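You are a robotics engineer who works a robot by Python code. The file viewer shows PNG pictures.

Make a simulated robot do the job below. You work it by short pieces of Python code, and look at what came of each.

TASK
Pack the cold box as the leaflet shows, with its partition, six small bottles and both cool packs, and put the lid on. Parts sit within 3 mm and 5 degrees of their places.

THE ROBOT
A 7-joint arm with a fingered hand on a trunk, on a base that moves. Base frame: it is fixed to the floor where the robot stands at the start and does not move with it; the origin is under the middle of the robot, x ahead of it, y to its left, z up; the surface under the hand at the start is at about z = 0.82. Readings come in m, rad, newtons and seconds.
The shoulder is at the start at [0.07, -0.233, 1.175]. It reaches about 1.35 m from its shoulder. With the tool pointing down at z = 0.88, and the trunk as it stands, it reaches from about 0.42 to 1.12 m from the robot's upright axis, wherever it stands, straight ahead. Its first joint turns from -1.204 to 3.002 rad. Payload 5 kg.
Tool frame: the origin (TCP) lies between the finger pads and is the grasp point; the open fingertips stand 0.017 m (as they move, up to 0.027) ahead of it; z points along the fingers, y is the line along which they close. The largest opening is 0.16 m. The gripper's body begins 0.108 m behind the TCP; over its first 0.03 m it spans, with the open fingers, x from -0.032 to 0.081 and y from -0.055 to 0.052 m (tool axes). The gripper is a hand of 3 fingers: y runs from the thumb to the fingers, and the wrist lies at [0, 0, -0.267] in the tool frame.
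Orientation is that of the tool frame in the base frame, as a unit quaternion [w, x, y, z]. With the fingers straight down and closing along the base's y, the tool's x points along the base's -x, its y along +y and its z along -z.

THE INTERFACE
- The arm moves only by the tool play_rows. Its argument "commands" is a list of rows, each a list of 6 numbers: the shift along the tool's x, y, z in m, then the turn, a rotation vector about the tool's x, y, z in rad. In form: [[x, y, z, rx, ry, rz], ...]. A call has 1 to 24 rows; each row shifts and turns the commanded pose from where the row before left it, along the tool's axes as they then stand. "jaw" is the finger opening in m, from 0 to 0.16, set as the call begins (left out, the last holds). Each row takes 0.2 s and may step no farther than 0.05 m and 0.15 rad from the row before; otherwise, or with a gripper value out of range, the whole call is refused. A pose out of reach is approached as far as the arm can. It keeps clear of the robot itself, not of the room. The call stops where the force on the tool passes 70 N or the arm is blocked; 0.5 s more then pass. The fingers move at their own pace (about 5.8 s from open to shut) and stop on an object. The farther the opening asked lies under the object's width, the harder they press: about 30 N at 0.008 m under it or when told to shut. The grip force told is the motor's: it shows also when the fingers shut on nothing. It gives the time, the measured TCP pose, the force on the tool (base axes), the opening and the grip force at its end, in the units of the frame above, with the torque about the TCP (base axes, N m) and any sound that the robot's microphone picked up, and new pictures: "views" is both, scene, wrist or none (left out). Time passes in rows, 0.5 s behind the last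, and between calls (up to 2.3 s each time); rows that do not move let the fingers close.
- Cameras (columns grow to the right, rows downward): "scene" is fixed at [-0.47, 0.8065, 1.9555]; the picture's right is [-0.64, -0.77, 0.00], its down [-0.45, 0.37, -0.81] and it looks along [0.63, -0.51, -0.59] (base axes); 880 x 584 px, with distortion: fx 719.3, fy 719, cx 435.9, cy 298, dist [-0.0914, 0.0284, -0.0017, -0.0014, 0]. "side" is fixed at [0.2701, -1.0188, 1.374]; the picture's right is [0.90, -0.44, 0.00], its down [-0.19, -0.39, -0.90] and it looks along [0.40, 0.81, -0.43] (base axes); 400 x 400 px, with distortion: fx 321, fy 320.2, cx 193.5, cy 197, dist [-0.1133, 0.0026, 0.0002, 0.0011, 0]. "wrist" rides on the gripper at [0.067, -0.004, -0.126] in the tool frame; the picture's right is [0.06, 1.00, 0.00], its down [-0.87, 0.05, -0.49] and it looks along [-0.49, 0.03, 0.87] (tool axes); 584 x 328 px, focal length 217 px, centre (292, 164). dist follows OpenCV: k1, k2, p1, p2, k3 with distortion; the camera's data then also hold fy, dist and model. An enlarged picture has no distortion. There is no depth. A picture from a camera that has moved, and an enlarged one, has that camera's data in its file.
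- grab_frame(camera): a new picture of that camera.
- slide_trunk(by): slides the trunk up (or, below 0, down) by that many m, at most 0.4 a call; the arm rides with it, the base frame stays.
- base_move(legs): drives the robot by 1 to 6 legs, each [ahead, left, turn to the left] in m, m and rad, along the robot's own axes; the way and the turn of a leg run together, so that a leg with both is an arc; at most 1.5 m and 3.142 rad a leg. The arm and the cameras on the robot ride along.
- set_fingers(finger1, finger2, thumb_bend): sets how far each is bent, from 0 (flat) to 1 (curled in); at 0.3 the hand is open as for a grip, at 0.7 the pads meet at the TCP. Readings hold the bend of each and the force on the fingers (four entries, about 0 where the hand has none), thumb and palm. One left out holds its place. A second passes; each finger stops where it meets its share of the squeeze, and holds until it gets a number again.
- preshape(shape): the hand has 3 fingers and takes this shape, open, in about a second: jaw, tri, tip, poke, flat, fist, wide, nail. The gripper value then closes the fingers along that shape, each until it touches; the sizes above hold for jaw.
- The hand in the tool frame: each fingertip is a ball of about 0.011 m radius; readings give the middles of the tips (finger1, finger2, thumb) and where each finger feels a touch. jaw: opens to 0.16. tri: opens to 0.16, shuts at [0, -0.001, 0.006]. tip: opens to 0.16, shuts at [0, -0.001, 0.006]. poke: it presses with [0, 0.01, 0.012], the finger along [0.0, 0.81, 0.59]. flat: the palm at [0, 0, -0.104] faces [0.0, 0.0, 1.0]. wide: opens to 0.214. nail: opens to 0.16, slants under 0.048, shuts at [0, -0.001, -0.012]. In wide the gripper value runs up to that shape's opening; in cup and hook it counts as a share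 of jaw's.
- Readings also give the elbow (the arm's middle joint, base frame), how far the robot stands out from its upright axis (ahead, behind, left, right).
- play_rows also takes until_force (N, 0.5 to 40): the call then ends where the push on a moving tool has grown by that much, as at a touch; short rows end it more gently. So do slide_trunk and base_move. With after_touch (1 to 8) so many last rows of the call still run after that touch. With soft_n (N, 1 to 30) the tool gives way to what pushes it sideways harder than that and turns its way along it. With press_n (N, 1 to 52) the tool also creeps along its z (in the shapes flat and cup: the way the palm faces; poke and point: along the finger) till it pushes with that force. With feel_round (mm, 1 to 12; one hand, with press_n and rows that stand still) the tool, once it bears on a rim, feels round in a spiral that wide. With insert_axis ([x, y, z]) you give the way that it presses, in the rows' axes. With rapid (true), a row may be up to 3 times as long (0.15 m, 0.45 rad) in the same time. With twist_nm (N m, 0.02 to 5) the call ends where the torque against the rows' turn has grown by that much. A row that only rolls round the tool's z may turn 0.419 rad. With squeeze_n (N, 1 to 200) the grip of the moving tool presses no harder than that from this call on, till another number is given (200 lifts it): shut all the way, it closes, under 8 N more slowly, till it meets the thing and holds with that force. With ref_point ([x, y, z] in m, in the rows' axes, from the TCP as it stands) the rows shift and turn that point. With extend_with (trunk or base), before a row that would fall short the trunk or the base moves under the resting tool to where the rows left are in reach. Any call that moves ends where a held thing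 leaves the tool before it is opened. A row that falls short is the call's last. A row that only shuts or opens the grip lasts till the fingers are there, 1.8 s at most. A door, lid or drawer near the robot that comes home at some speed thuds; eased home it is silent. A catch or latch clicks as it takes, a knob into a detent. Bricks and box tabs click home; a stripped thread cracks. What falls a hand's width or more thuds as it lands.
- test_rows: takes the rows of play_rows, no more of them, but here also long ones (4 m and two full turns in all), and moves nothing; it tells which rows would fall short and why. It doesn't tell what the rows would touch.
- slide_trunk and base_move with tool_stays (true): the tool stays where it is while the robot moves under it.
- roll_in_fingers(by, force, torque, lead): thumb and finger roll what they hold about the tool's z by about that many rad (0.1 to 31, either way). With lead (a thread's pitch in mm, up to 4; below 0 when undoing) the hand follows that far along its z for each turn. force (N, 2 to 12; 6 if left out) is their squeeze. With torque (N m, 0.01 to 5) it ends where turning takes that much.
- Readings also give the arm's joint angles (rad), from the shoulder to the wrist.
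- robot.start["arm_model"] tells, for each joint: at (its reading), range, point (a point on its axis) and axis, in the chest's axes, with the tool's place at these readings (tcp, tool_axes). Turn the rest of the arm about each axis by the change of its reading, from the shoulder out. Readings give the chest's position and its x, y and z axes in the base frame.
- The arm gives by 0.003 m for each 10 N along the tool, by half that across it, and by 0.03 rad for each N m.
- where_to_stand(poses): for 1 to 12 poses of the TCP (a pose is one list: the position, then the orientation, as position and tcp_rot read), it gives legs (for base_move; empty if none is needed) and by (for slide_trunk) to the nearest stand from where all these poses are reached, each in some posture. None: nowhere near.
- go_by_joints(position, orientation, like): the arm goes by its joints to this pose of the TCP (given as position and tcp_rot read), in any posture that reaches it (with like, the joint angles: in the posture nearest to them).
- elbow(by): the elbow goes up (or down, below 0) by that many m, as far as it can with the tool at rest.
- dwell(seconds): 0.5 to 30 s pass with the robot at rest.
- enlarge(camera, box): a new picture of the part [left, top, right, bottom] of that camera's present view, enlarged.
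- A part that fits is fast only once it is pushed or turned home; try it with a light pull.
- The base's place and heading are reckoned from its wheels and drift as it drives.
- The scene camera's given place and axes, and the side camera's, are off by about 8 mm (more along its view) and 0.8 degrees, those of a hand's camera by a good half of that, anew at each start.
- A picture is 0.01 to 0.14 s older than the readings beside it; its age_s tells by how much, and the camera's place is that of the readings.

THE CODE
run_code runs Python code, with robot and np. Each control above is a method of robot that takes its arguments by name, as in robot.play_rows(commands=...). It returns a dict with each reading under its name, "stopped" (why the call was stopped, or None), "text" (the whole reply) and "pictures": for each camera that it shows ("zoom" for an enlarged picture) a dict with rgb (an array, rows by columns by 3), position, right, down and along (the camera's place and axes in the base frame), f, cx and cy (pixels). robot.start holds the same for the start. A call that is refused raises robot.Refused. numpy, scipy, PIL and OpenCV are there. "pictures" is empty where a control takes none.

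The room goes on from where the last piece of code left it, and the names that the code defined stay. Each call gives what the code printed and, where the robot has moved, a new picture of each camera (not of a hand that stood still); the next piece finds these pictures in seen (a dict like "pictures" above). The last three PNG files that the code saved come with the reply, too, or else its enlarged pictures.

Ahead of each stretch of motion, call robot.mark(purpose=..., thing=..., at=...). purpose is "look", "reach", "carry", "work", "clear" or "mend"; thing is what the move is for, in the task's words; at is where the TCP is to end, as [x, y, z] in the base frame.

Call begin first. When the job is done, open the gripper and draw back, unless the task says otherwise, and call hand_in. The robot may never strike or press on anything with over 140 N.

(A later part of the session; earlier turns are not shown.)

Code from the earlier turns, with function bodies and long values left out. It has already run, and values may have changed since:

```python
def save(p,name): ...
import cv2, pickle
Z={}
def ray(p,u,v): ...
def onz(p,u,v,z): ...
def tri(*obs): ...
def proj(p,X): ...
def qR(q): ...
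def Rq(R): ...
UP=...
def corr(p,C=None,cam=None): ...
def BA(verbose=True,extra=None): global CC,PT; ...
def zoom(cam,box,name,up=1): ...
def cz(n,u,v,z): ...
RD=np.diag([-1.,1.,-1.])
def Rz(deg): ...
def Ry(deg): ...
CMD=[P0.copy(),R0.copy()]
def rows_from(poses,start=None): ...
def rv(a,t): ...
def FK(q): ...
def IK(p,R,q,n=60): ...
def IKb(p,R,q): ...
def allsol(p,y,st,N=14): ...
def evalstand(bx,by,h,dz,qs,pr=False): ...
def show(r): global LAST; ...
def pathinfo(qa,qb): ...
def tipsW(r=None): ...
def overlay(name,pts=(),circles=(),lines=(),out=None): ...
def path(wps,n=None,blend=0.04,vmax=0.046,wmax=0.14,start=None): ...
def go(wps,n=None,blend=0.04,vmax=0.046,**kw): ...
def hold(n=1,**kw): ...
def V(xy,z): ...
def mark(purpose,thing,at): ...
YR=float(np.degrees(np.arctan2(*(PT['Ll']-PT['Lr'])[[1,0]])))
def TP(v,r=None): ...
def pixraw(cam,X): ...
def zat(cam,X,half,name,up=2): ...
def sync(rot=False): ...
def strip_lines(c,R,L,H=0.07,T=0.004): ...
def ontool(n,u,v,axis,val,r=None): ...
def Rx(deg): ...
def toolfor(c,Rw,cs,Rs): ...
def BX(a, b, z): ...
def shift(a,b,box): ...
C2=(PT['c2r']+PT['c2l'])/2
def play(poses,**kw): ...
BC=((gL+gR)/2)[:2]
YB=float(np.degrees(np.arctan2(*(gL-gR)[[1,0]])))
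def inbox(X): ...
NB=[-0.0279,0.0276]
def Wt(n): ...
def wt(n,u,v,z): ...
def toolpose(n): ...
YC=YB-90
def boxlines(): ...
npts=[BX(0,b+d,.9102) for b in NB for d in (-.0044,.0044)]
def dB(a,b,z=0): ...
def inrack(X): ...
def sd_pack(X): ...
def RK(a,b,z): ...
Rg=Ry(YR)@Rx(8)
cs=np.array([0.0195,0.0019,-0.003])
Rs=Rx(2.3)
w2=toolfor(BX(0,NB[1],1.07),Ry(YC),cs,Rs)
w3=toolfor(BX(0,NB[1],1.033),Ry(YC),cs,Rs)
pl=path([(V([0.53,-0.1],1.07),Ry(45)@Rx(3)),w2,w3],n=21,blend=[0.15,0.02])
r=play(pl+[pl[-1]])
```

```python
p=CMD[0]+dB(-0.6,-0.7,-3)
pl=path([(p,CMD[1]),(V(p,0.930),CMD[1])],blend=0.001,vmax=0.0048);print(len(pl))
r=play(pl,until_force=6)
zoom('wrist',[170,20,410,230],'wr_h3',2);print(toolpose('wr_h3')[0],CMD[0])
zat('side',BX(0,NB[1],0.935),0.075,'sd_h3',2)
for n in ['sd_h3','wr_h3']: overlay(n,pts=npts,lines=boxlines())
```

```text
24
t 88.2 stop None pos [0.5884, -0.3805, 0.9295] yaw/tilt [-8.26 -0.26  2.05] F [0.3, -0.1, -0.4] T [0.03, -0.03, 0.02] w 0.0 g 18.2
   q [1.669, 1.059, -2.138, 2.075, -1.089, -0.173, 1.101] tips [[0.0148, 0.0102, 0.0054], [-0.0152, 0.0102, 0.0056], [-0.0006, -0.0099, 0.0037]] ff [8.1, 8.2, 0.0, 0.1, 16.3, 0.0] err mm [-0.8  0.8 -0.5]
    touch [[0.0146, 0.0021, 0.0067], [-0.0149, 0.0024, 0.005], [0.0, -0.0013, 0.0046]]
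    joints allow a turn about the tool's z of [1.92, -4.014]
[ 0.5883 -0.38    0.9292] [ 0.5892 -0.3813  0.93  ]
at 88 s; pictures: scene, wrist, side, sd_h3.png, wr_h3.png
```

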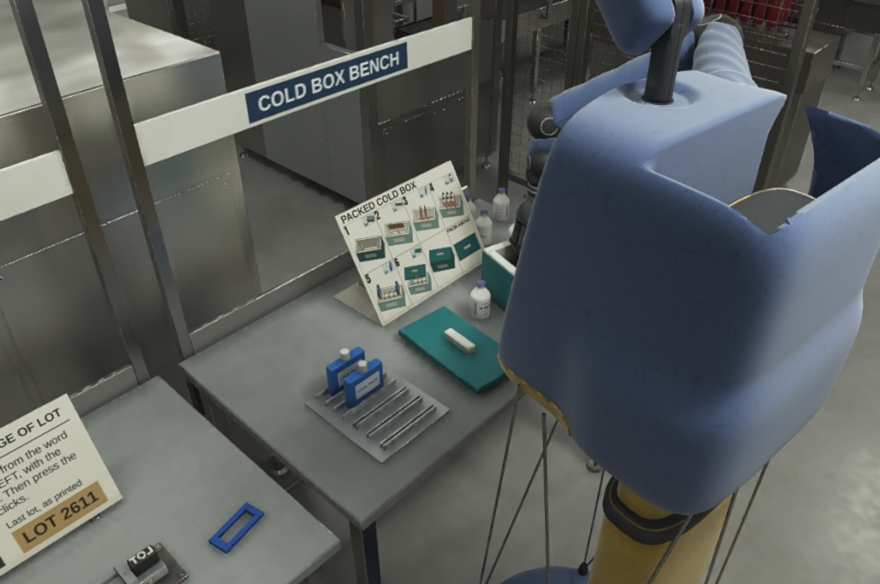

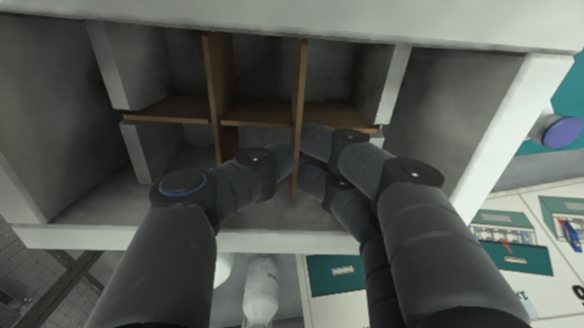

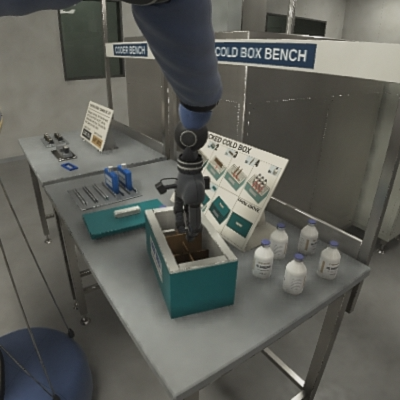

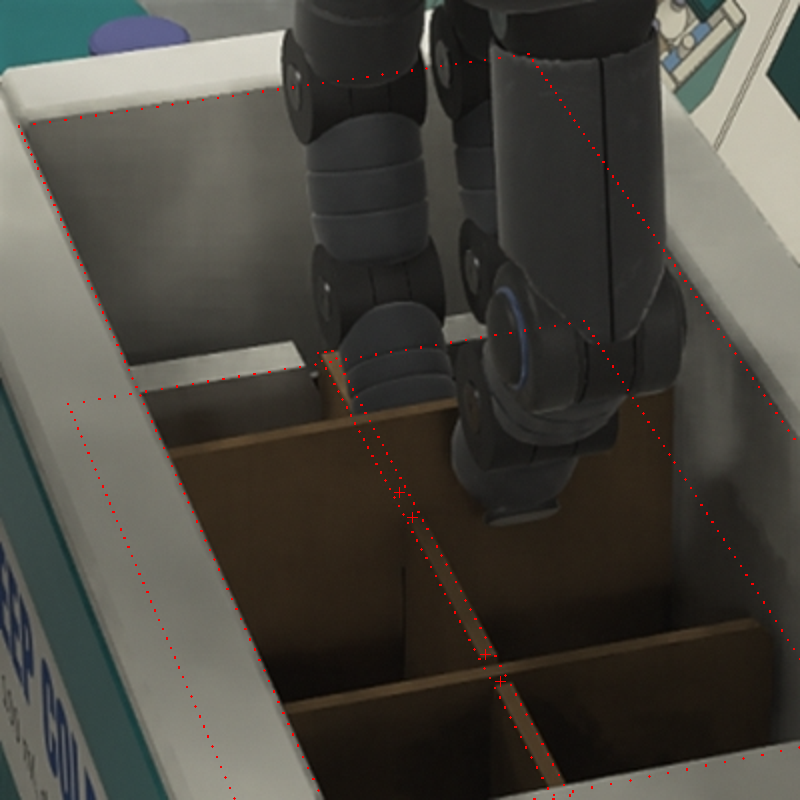

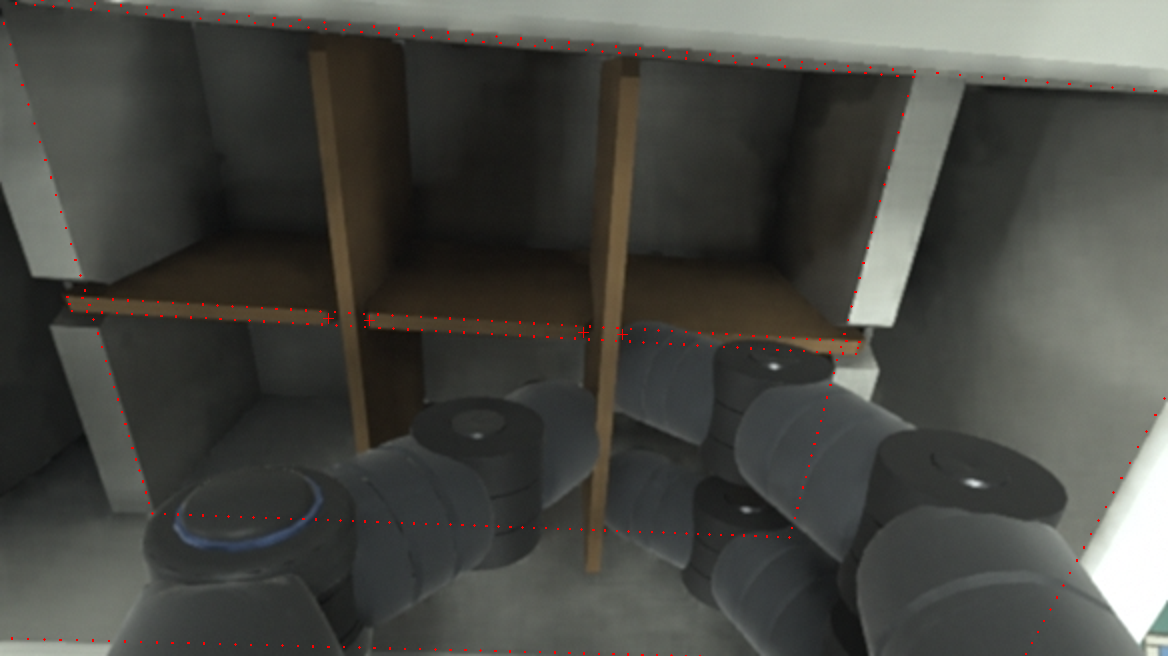

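```python
mark('clear','second cross strip',V(CMD[0],1.0))
r=hold(1,jaw=0.012)
zoom('wrist',[170,20,410,230],'wr_h3',2)
zat('side',BX(0,NB[1],0.925),0.075,'sd_h3',2)
for n in ['sd_h3','wr_h3']: overlay(n,lines=strip_lines(BX(0,NB[0],.91),Ry(YC),0.106,T=0.003)+strip_lines(BX(0,NB[1],.91),Ry(YC),0.106,T=0.003))
zat('side',PT['b2']-[0,0,0.05],0.06,'sd_b2',3)
overlay('sd_b2',pts=[V(PT['b2'],z) for z in np.arange(0.82,0.931,0.01)])
print({k:PT[k] for k in ['b1','b2','b3','b4','b5','b6']})
```

```text
t 89.2 stop None pos [0.588, -0.3803, 0.93] yaw/tilt [-8.25 -0.38  2.04] F [0.2, -0.1, -0.1] T [-0.01, -0.01, 0.04] w 0.0108 g 0.1
   q [1.669, 1.059, -2.136, 2.077, -1.091, -0.175, 1.101] tips [[0.0148, 0.0167, 0.0064], [-0.0149, 0.0157, 0.0068], [-0.0003, -0.0169, 0.0044]] ff [0.0, 0.0, 0.0, 0.0, 0.0, 0.0] err mm [-1.2  1.   0. ]
    mean force [0.05, -0.09, 0.03]
    joints allow a turn about the tool's z of [1.92, -4.014]
{'b1': array([ 0.7508, -0.4927,  0.9249]), 'b2': array([ 0.7838, -0.5785,  0.925 ]), 'b3': array([ 0.8415, -0.4449,  0.9249]), 'b4': array([ 0.9063, -0.5779,  0.9249]), 'b5': array([ 0.9379, -0.4676,  0.925 ]), 'b6': array([ 0.5863, -0.1993,  0.9251])}
at 89 s; pictures: scene, wrist, side, sd_h3.png, wr_h3.png, sd_b2.png
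```

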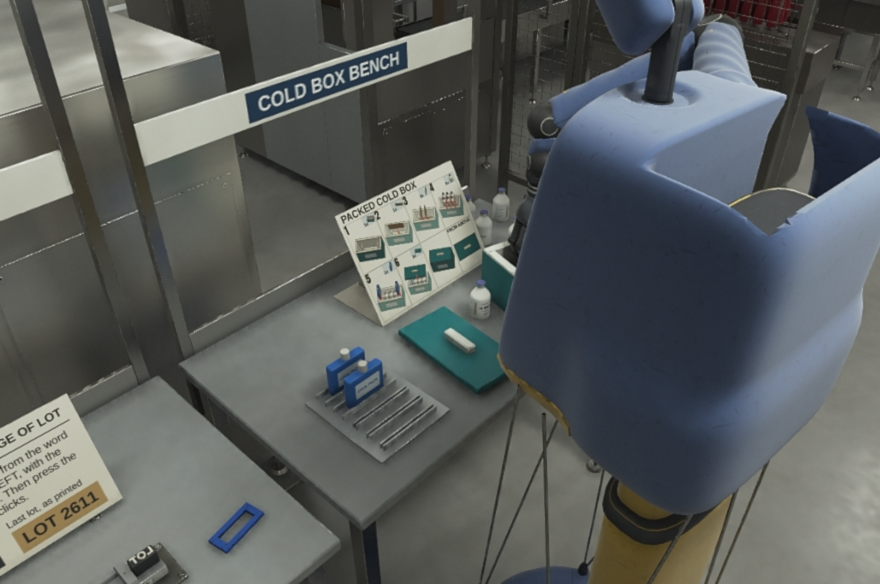

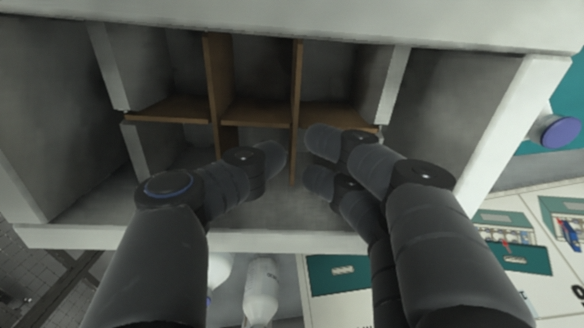

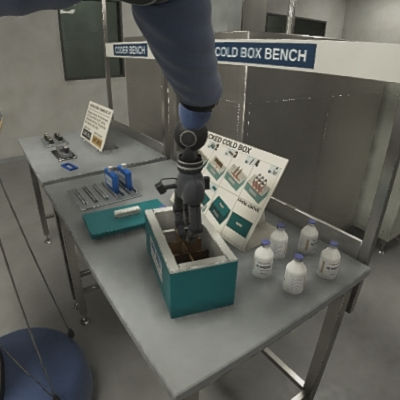

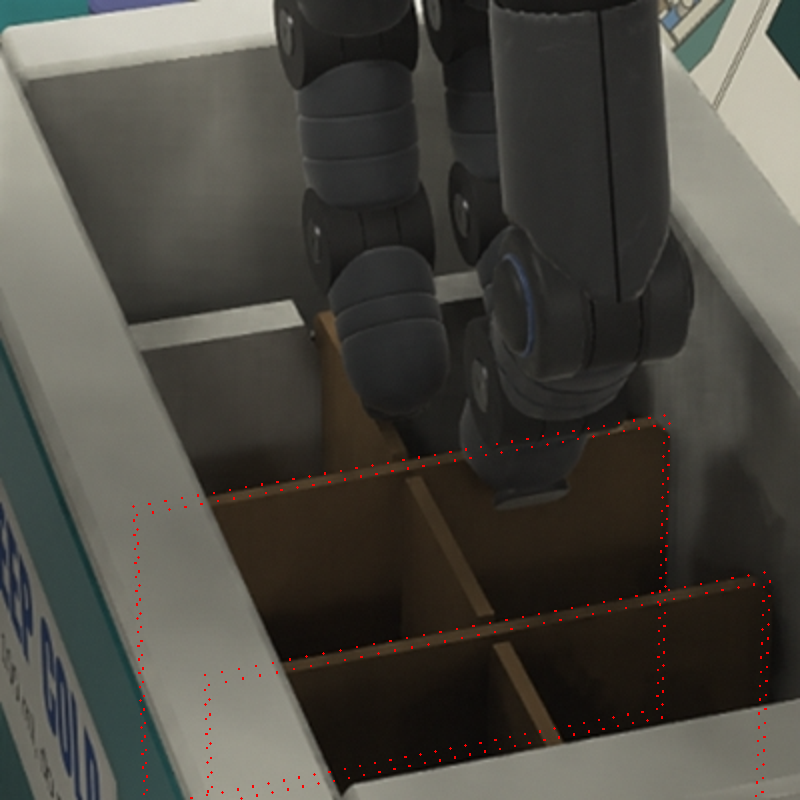

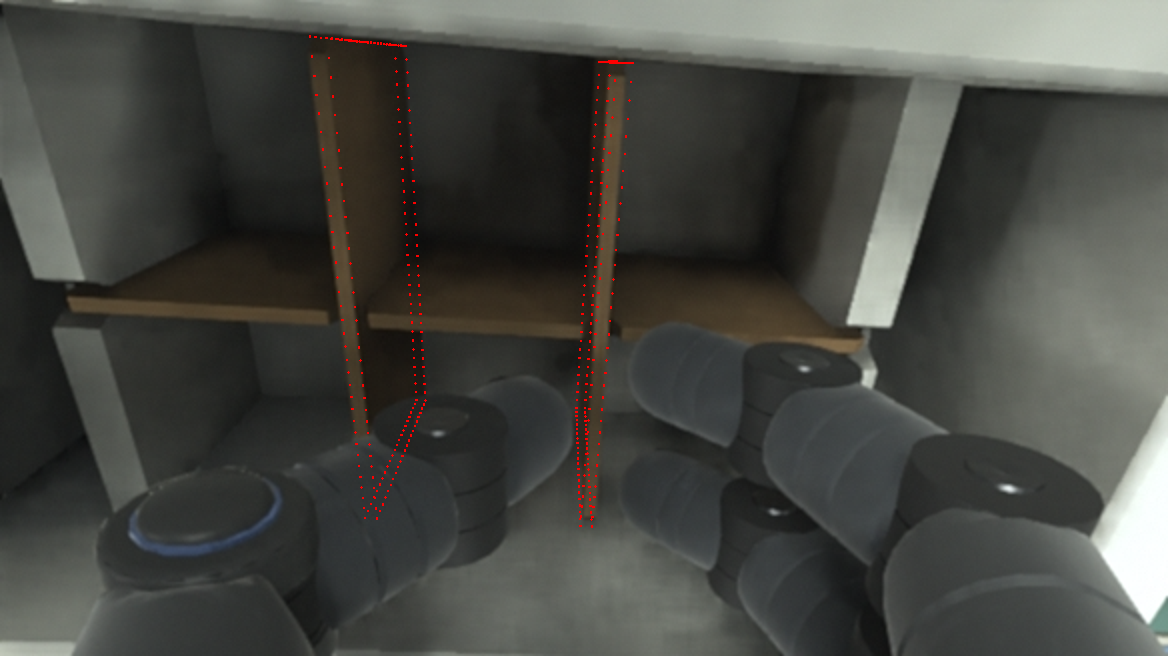

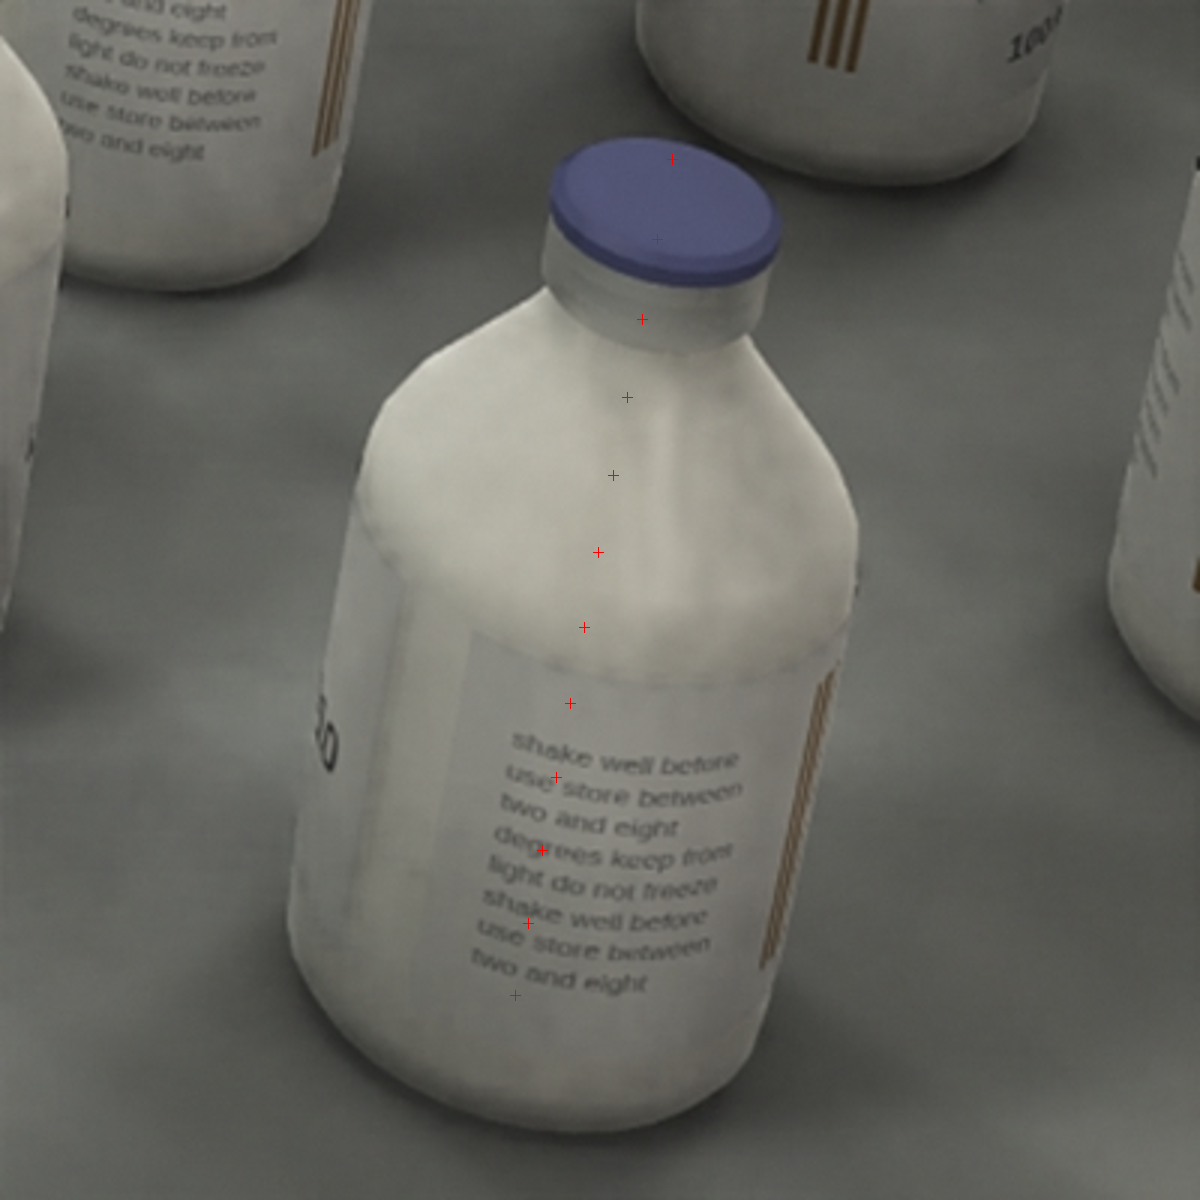

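```python
p=corr(Z['sd_b2'])
def dist_axis(n,u,v,xy):
    o,d=ray(corr(Z[n]),u/UP[n],v/UP[n]);d=d[:2]/np.linalg.norm(d[:2]);e=np.array(xy[:2])-o[:2];return abs(e[0]*d[1]-e[1]*d[0])
print('body',dist_axis('sd_b2',325,680,PT['b2'])+dist_axis('sd_b2',822,750,PT['b2']),'crimp',dist_axis('sd_b2',543,255,PT['b2'])+dist_axis('sd_b2',767,292,PT['b2']))
cb=np.array([0,0.003,-0.001]);Rb=Rx(1.7)   # bottle frame (cap top) in the tool
def bpose(xy,ztop,yaw): return toolfor(V(xy,ztop),Ry(yaw),cb,Rb)
def ring(c,rad,R=np.eye(3),n=40):
    P=[np.array(c)+R@np.array([rad*np.cos(t),rad*np.sin(t),0]) for t in np.linspace(0,2*np.pi,n+1)];return list(zip(P[:-1],P[1:]))
def bottle_lines(top,R=RD): return ring(top+R@[0,0,.0015],.0108,R,12)+ring(top+R@[0,0,.040],.024,R,24)+ring(top+R@[0,0,.099],.024,R,24)
YF,YN=YC+15,YC-15
b=PT['b1'];yw=YF
mark('reach','small bottle 1',bpose(b,0.925,yw)[0])
r=go([(V(CMD[0],1.02),CMD[1]),bpose(b,1.02,yw),bpose(b,0.952,yw)],n=14,blend=[0.05,0.05],jaw=0.026)
zoom('wrist',[200,60,380,220],'wr_h3',2);print(toolpose('wr_h3')[0],CMD[0])
zat('side',V(b,0.9),0.09,'sd_h3',2)
for n in ['sd_h3','wr_h3']: overlay(n,lines=bottle_lines(V(b,0.925)))
```

```text
body 0.04995214908858425 crimp 0.02191272983784759
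t 92.4 stop None pos [0.7498, -0.4951, 0.9505] yaw/tilt [6.42 0.32 1.59] F [0.8, -0.5, -0.6] T [0.0, 0.0, -0.01] w 0.0261 g 0.1
   q [1.714, 0.983, -2.142, 1.632, -1.101, 0.073, 0.527] tips [[0.015, 0.0238, 0.0064], [-0.0144, 0.0225, 0.0071], [0.0002, -0.0249, 0.0049]] ff [0.0, 0.0, 0.0, 0.0, 0.0, 0.0] err mm [-1.3  0.6 -0.4]
    joints allow a turn about the tool's z of [2.443, -3.491]
[ 0.749  -0.4937  0.9504] [ 0.7511 -0.4957  0.9509]
at 93 s; pictures: scene, wrist, side, sd_h3.png, wr_h3.png
```

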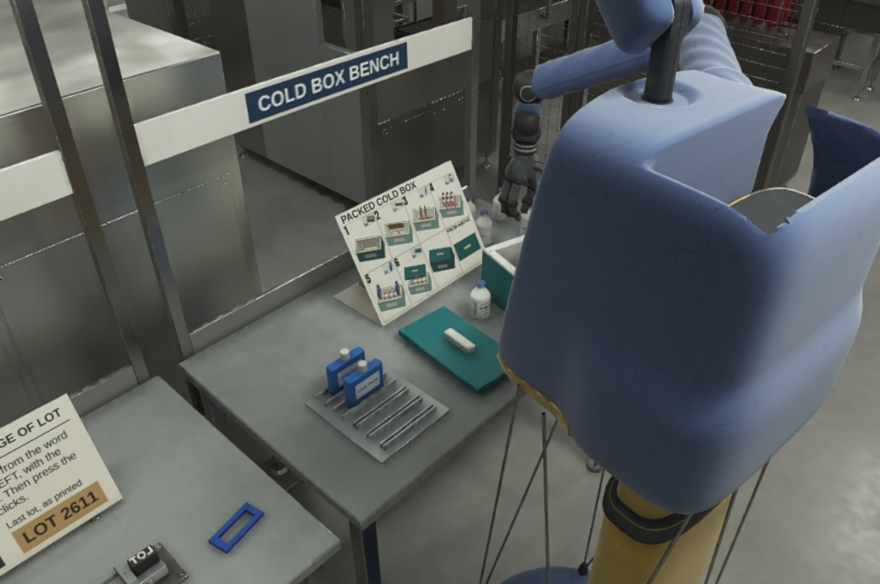

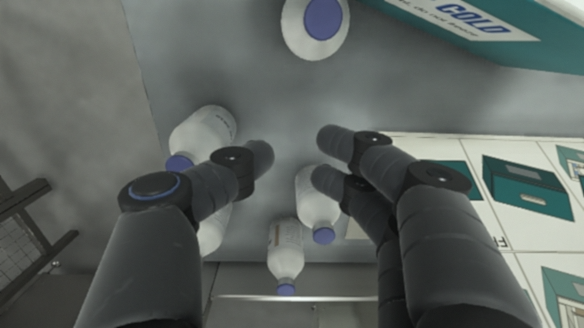

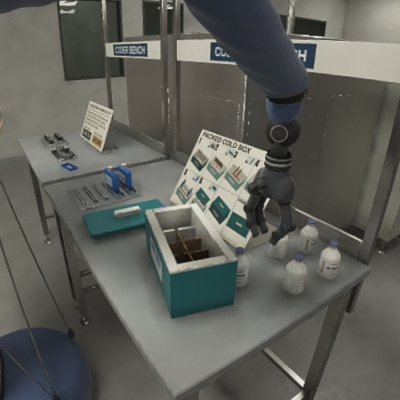

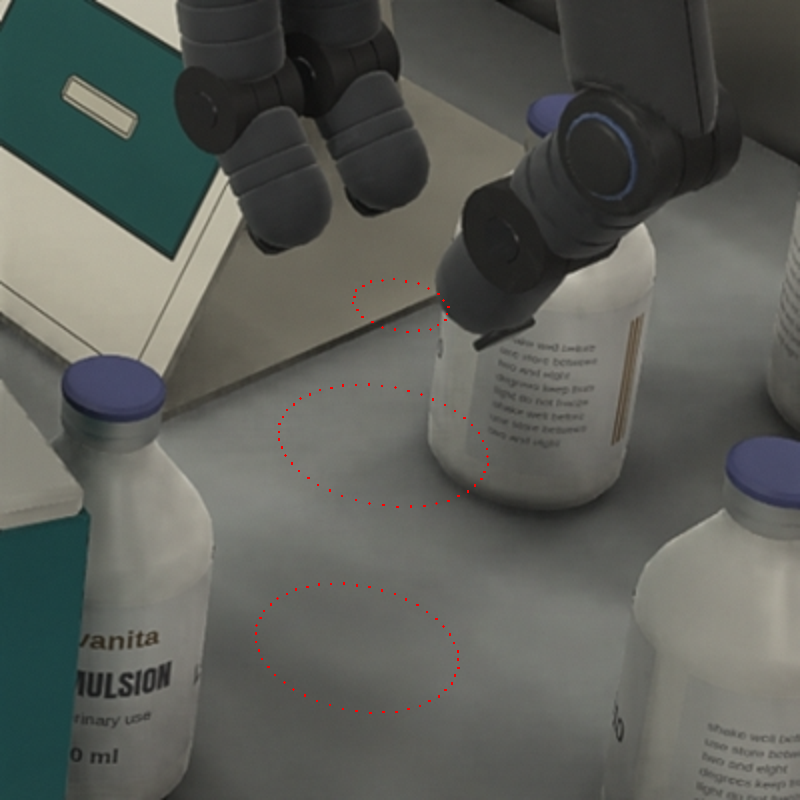

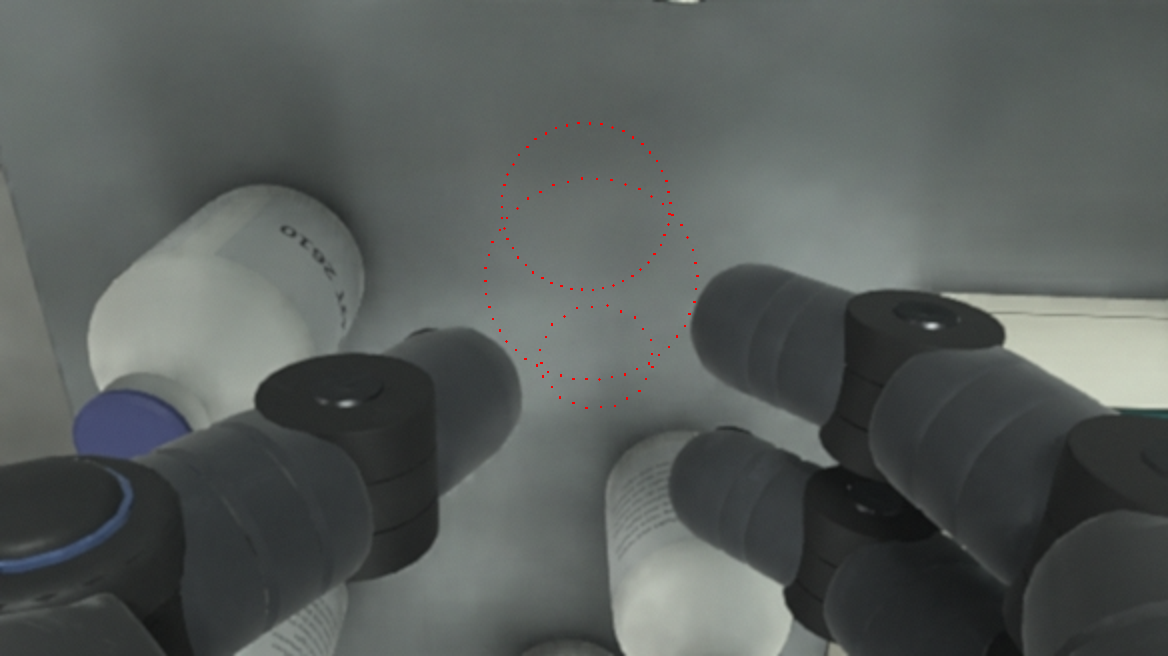

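```python
print(r['text'])
def caps(n,minA=150):
    im=np.asarray(Z[n]['rgb']).astype(float);R,G,B=im[...,0],im[...,1],im[...,2]
    m=((B-G>0.17*B)&(R>0.85*G)&(B>35)).astype(np.uint8)
    m=cv2.morphologyEx(m,cv2.MORPH_OPEN,np.ones((3,3),np.uint8))
    k,lab,st,ce=cv2.connectedComponentsWithStats(m)
    return [(ce[i]+0.5,st[i,4]) for i in range(1,k) if st[i,4]>minA]
def capsW(n,z=0.9238,minA=100): return [(onz(corr(Z[n]),*c,z),int(a)) for c,a in caps(n,minA)]
zoom('side',[222,200,347,305],'sd_b',2)
for x in capsW('sd_b'): print('side',x,inbox(x[0]))
zoom('wrist',[240,0,400,90],'wr_a',2)
for x in capsW('wr_a'): print('wrist',x,inbox(x[0]))
zoom('side',[140,195,250,325],'sd_box2',2)
for bx in [(105,215,165,265),(285,175,345,220),(40,35,85,65)]:
    try: print(shift('sd_box','sd_box2',bx))
    except Exception as e: print('x')
overlay('sd_box2',lines=boxlines())
```

```text
clock: 92.4
position: [0.7498, -0.4951, 0.9505]
tcp_rot: [-0.002, -0.056, 0.998, 0.014]
contact_force: [0.8, -0.5, -0.6]
torque: [0.0, 0.0, -0.01]
gripper_width: 0.0261
grasp_force: 0.1
shape: jaw
bend: [0.63, 0.64, 0.64]
finger forces: [0.0, 0.0, 0.0, 0.0, 0.0, 0.0]
fingertips: [[0.015, 0.0238, 0.0064], [-0.0144, 0.0225, 0.0071], [0.0002, -0.0249, 0.0049]]
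joint angles: [1.714, 0.983, -2.142, 1.632, -1.101, 0.073, 0.527]
elbow: [0.407, -0.6825, 1.5029]
joints allow a turn about the tool's z of: [2.443, -3.491]
trunk travel left (down, up): [-0.863, 0.077]
robot x, y, heading: [-0.0005, 0.0011, 0.0]
stands out: [0.816, 0.28, 0.28, 0.787]
chest position: [0.0062, -0.0074, 1.4726]
chest axes: [[1.0, 0.0, -0.0043], [0.0, 1.0, 0.0054], [0.0043, -0.0054, 1.0]]
side (array([ 0.9371, -0.4683,  0.9238]), 258) [375.7 -10.2 923.8]
side (array([ 0.9057, -0.5787,  0.9238]), 368) [ 360.8 -123.9  923.8]
side (array([ 0.6728, -0.4919,  0.9238]), 368) [117.7 -72.1 923.8]
side (array([ 0.784 , -0.579 ,  0.9238]), 456) [ 240.4 -142.1  923.8]
wrist (array([ 0.6664, -0.4907,  0.9238]), 17533) [111.2 -71.8 923.8]
(array([-3.1 , -3.61], dtype=float32), 0.985)
(array([-2.52, -1.18], dtype=float32), 0.896)
(array([-0.15, -2.2 ], dtype=float32), 0.982)
at 93 s; pictures: sd_b.png, wr_a.png, sd_box2.png
```

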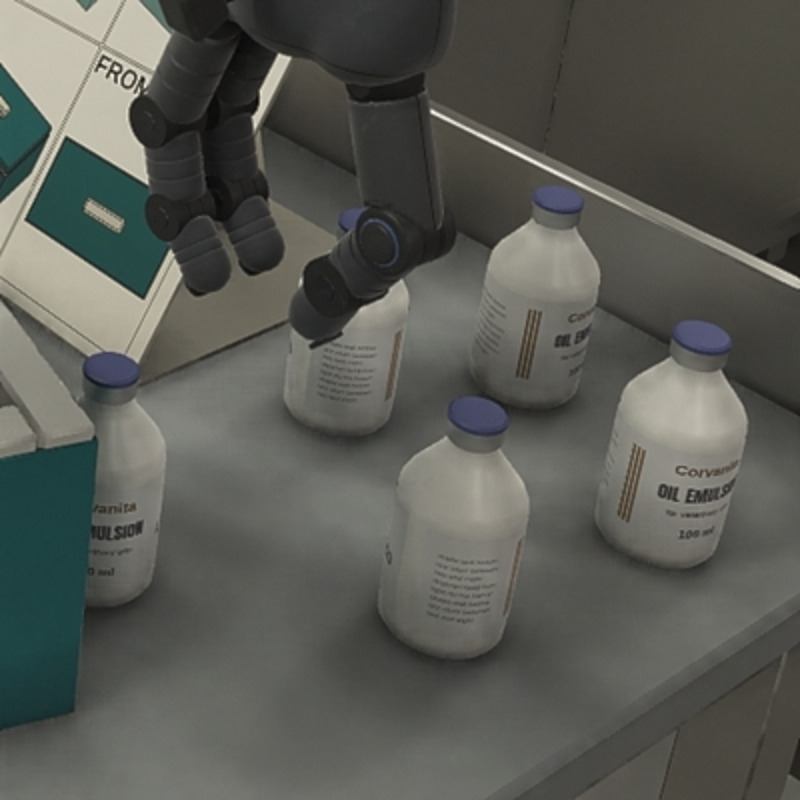

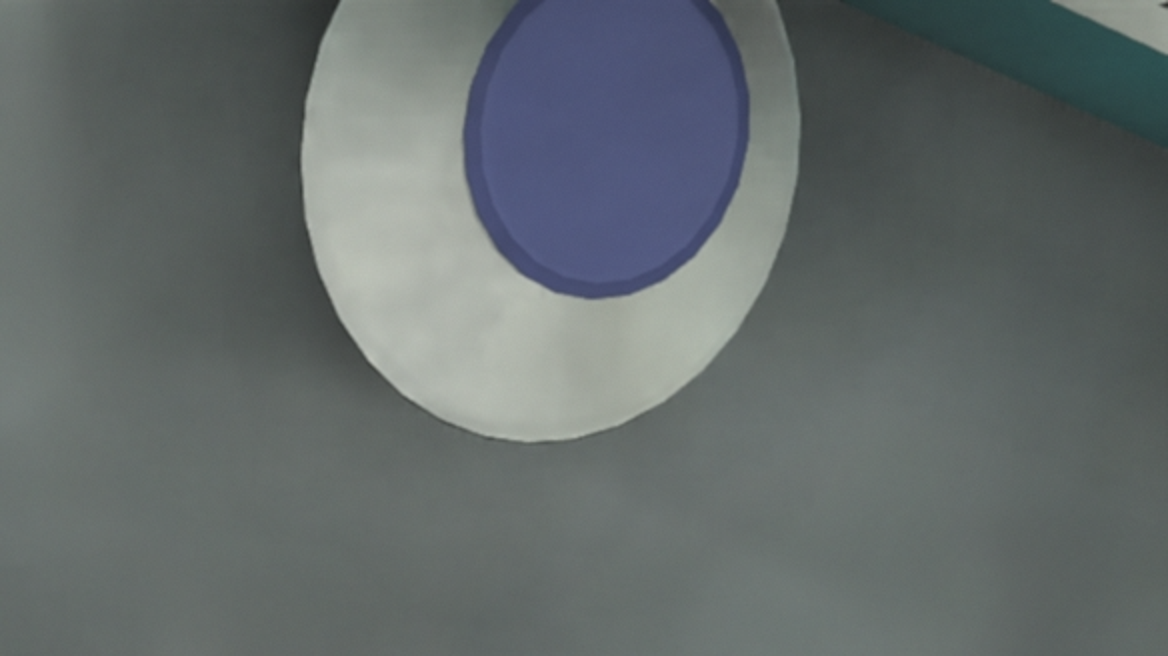

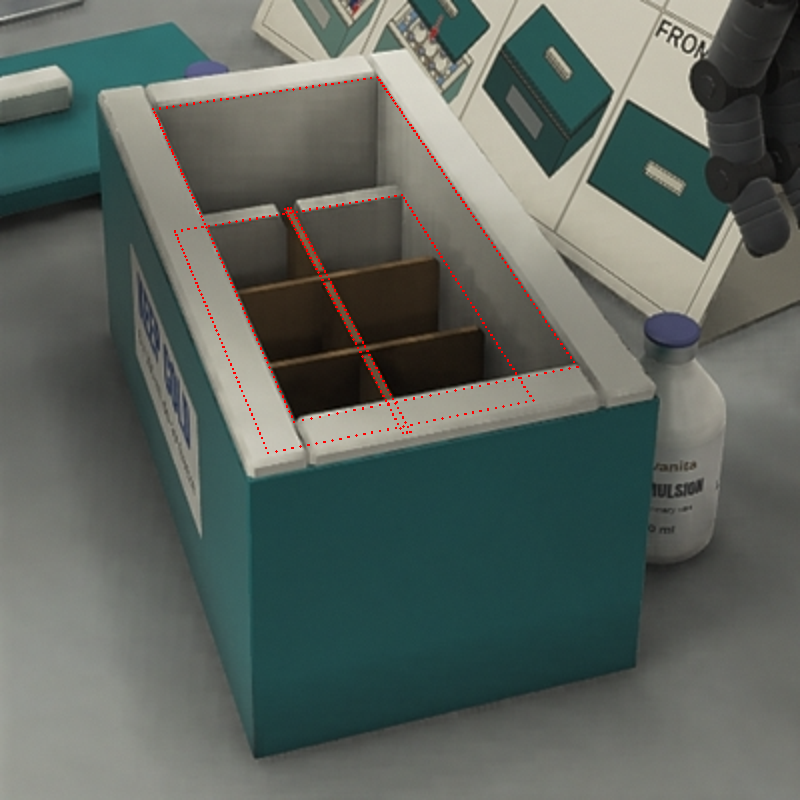

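```python
def boxpose(save=False):
    global BC,YB,YC
    r=robot.enlarge(camera='side',box=[140,195,250,325]);p=r['pictures']['zoom'];p['cam']='side';Z['sd_box2']=p
    def gm(n):
        g=cv2.GaussianBlur(np.log(np.asarray(Z[n]['rgb']).astype(np.float32)[...,0]+15),(0,0),1.0)
        return np.hypot(cv2.Sobel(g,cv2.CV_32F,1,0),cv2.Sobel(g,cv2.CV_32F,0,1))
    A,B=gm('sd_box'),gm('sd_box2');c=corr(Z['sd_box']);X=[];Y=[]
    for (u,v,z) in [(130,238,0.9515),(131,378,0.821),(56,54,0.953),(100,262,0.865)]:
        h=16;T=A[v-h:v+h,u-h:u+h];x0,y0=max(u-h-25,0),max(v-h-25,0)
        Rm=cv2.matchTemplate(B[y0:v+h+25,x0:u+h+25],T,cv2.TM_CCOEFF_NORMED);j,i=np.unravel_index(Rm.argmax(),Rm.shape)
        if Rm.max()<0.8 or not(0<i<Rm.shape[1]-1 and 0<j<Rm.shape[0]-1): continue
        sub=lambda a,b,c:0.5*(a-c)/(a-2*b+c)
        du=x0+i+sub(*Rm[j,i-1:i+2])-(u-h);dv=y0+j+sub(*Rm[j-1:j+2,i])-(v-h)
        X.append(onz(c,u,v,z)[:2]);Y.append(onz(c,u+du,v+dv,z)[:2])
    X,Y=np.array(X),np.array(Y);a,b_=X-X.mean(0),Y-Y.mean(0)
    th=np.degrees(np.arctan2((a[:,0]*b_[:,1]-a[:,1]*b_[:,0]).sum(),(a*b_).sum()));R=Rz(th)[:2,:2]
    bc=Y.mean(0)+R@(np.array([0.5664,-0.4072])-X.mean(0))
    print('box',bc,round(81.76+th,2),'n',len(X),'res',(np.abs(a@R.T-b_).max()*1000).round(1))
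    if len(X)>=3: BC,YB,YC=bc,81.76+th,81.76+th-90
boxpose()
b=np.array([0.6731,-0.4914,0.925]);yw=YC
mark('reach','small bottle 1',bpose(b,0.925,yw)[0])
r=go([bpose(b,0.965,yw),bpose(b,0.946,yw)],n=7,blend=0.012)
zoom('wrist',[200,60,380,220],'wr_h3',2);print(toolpose('wr_h3')[0],CMD[0])
zat('side',V(b,0.92),0.09,'sd_h3',2)
print(capsW('wr_h3'),capsW('sd_h3'))
for n in ['sd_h3','wr_h3']: overlay(n,lines=bottle_lines(V(b,0.925)))
```

```text
box [ 0.5667 -0.4043] 81.53 n 4 res 0.9
t 94.6 stop None pos [0.6702, -0.4937, 0.9446] yaw/tilt [-8.6  -0.01  1.61] F [-0.4, 0.4, -0.9] T [-0.05, 0.01, -0.01] w 0.0261 g 0.0
   q [1.709, 1.103, -2.126, 1.82, -1.119, -0.028, 0.838] tips [[0.015, 0.0238, 0.0064], [-0.0144, 0.0225, 0.0071], [0.0002, -0.0249, 0.0049]] ff [0.1, 0.0, 0.0, 0.0, 0.1, 0.1] err mm [-2.5  0.6 -0.3]
    joints allow a turn about the tool's z of [2.094, -3.84]
[ 0.67   -0.4925  0.9452] [ 0.6727 -0.4943  0.9449]
[(array([ 0.666 , -0.4904,  0.9238]), 2786)] [(array([ 0.6645, -0.4903,  0.9238]), 856)]
at 95 s; pictures: scene, wrist, side, sd_h3.png, wr_h3.png
```

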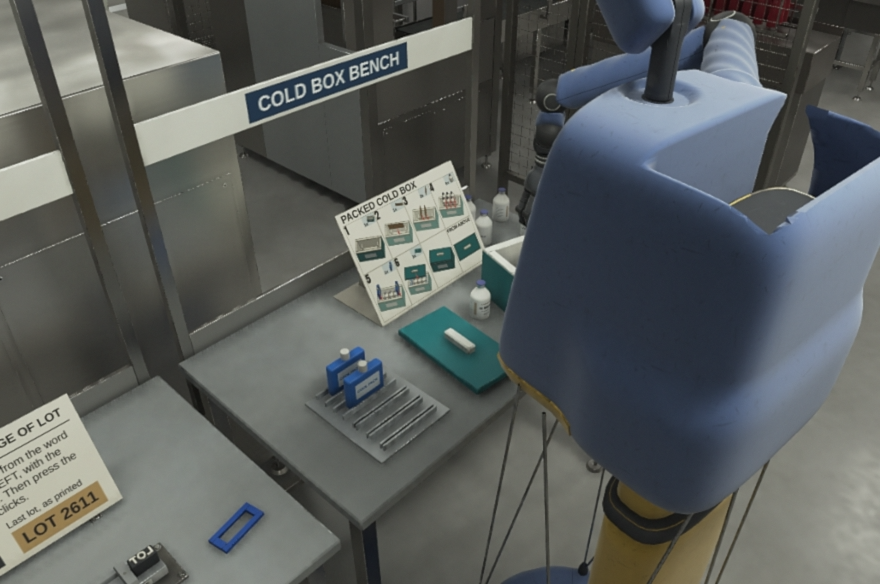

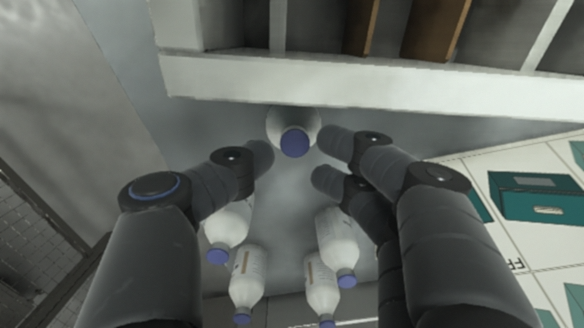

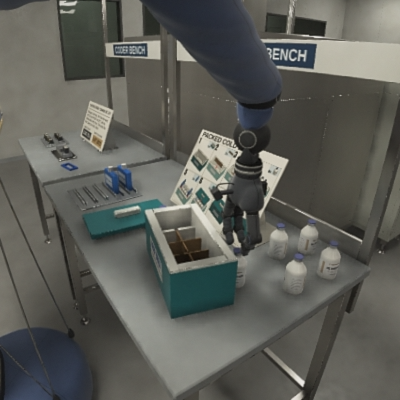

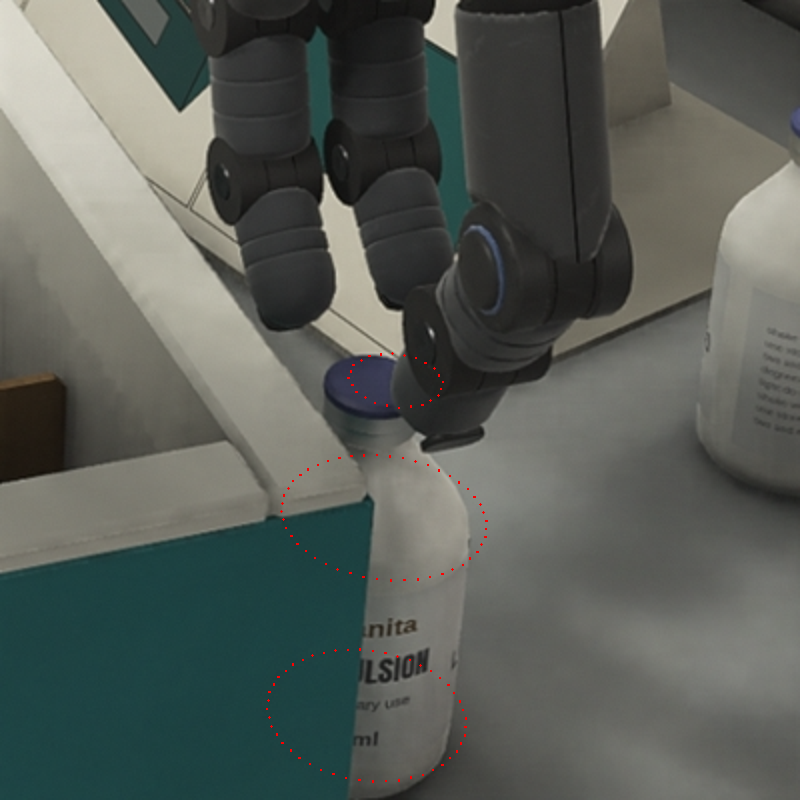

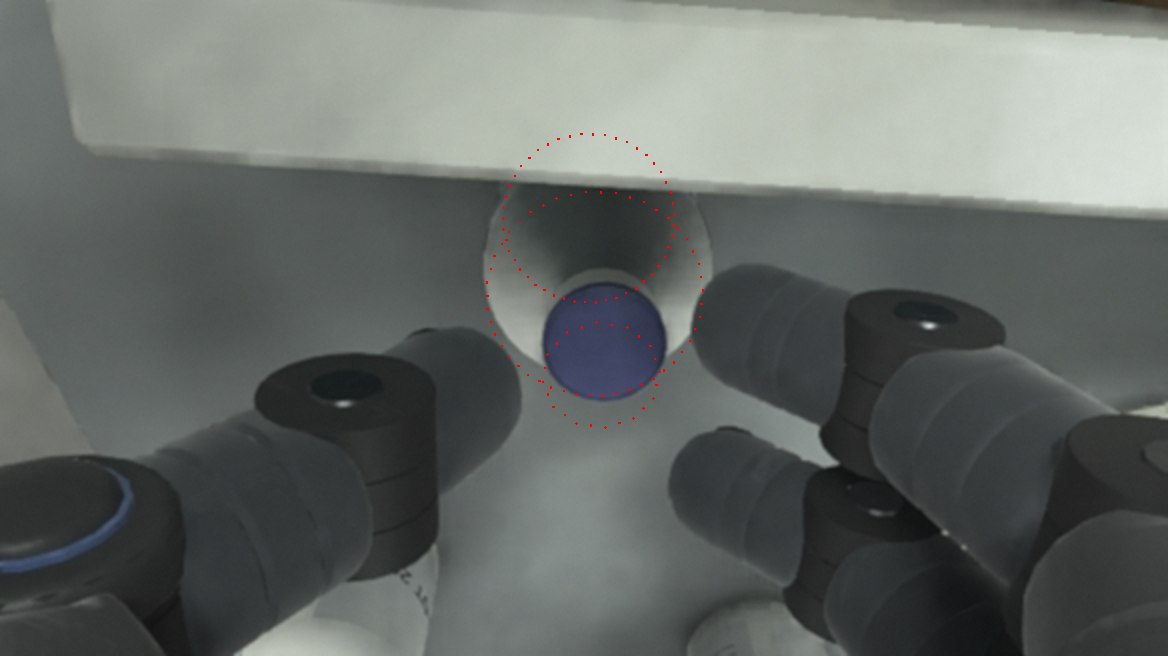

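```python
CMD[0]=CMD[0]+[-0.0016,0.001,-0.0002];CMD[1]=Rz(-0.1)@CMD[1]
def capoffset():
    """bottle cap relative to where it should be under the hand (base axes)"""
    r=robot.enlarge(camera='wrist',box=[200,60,380,220]);p=r['pictures']['zoom'];p['cam']='wrist';Z['wc']=p;UP['wc']=2
    tp,R=toolpose('wc');want=tp+R@cb
    c=sorted(capsW('wc'),key=lambda c:np.linalg.norm((c[0]-want)[:2]))[0]
    print('cap',c,'offset mm',((c[0]-want)[:2]*1000).round(1));return c[0],(c[0]-want)[:2]
c,off=capoffset()
if np.linalg.norm(c[:2]-[0.666,-0.4904])<0.002:
    p=CMD[0]+[off[0],off[1],-0.004]
    r=go([(p,CMD[1]),(V(p,0.924),CMD[1])],n=5,blend=0.002)
    r=hold(2,jaw=0.0,squeeze_n=18)
    zoom('wrist',[200,60,380,220],'wr_h3',2);print(toolpose('wr_h3')[0],CMD[0])
    zat('side',V(c,0.9),0.09,'sd_h3',2)
```

```text
cap (array([ 0.666 , -0.4904,  0.9238]), 2787) offset mm [-4.4 -0.9]
t 95.9 stop None pos [0.667, -0.4956, 0.9242] yaw/tilt [-8.6  -0.01  1.61] F [0.8, -0.5, -0.7] T [-0.02, 0.01, -0.03] w 0.0261 g 0.0
   q [1.679, 1.094, -2.145, 1.805, -1.079, -0.042, 0.829] tips [[0.015, 0.0238, 0.0064], [-0.0144, 0.0225, 0.0071], [0.0002, -0.0249, 0.0049]] ff [0.0, 0.0, 0.0, 0.1, 0.1, 0.0] err mm [ 0.3 -1.4  0.2]
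    joints allow a turn about the tool's z of [2.094, -3.84]
t 97.3 stop None pos [0.6666, -0.4951, 0.924] yaw/tilt [-8.6  -0.01  1.61] F [-0.8, 0.1, 0.2] T [0.04, -0.01, 0.06] w 0.0102 g 17.5
   q [1.679, 1.096, -2.143, 1.806, -1.079, -0.044, 0.829] tips [[0.0151, 0.0154, 0.0059], [-0.0154, 0.0157, 0.0058], [0.0003, -0.015, 0.0044]] ff [9.6, 7.0, 0.0, 0.0, 15.0, 0.0] err mm [-0.1 -0.9  0. ]
    mean force [-0.01, -0.06, 0.17]
    touch [[0.0086, 0.01, 0.0064], [-0.0092, 0.0111, 0.0046], [-0.0003, -0.0057, 0.0048]]
    joints allow a turn about the tool's z of [2.094, -3.84]
[ 0.6669 -0.4933  0.9244] [ 0.6667 -0.4942  0.924 ]
at 97 s; pictures: scene, wrist, side, wr_h3.png, sd_h3.png
```

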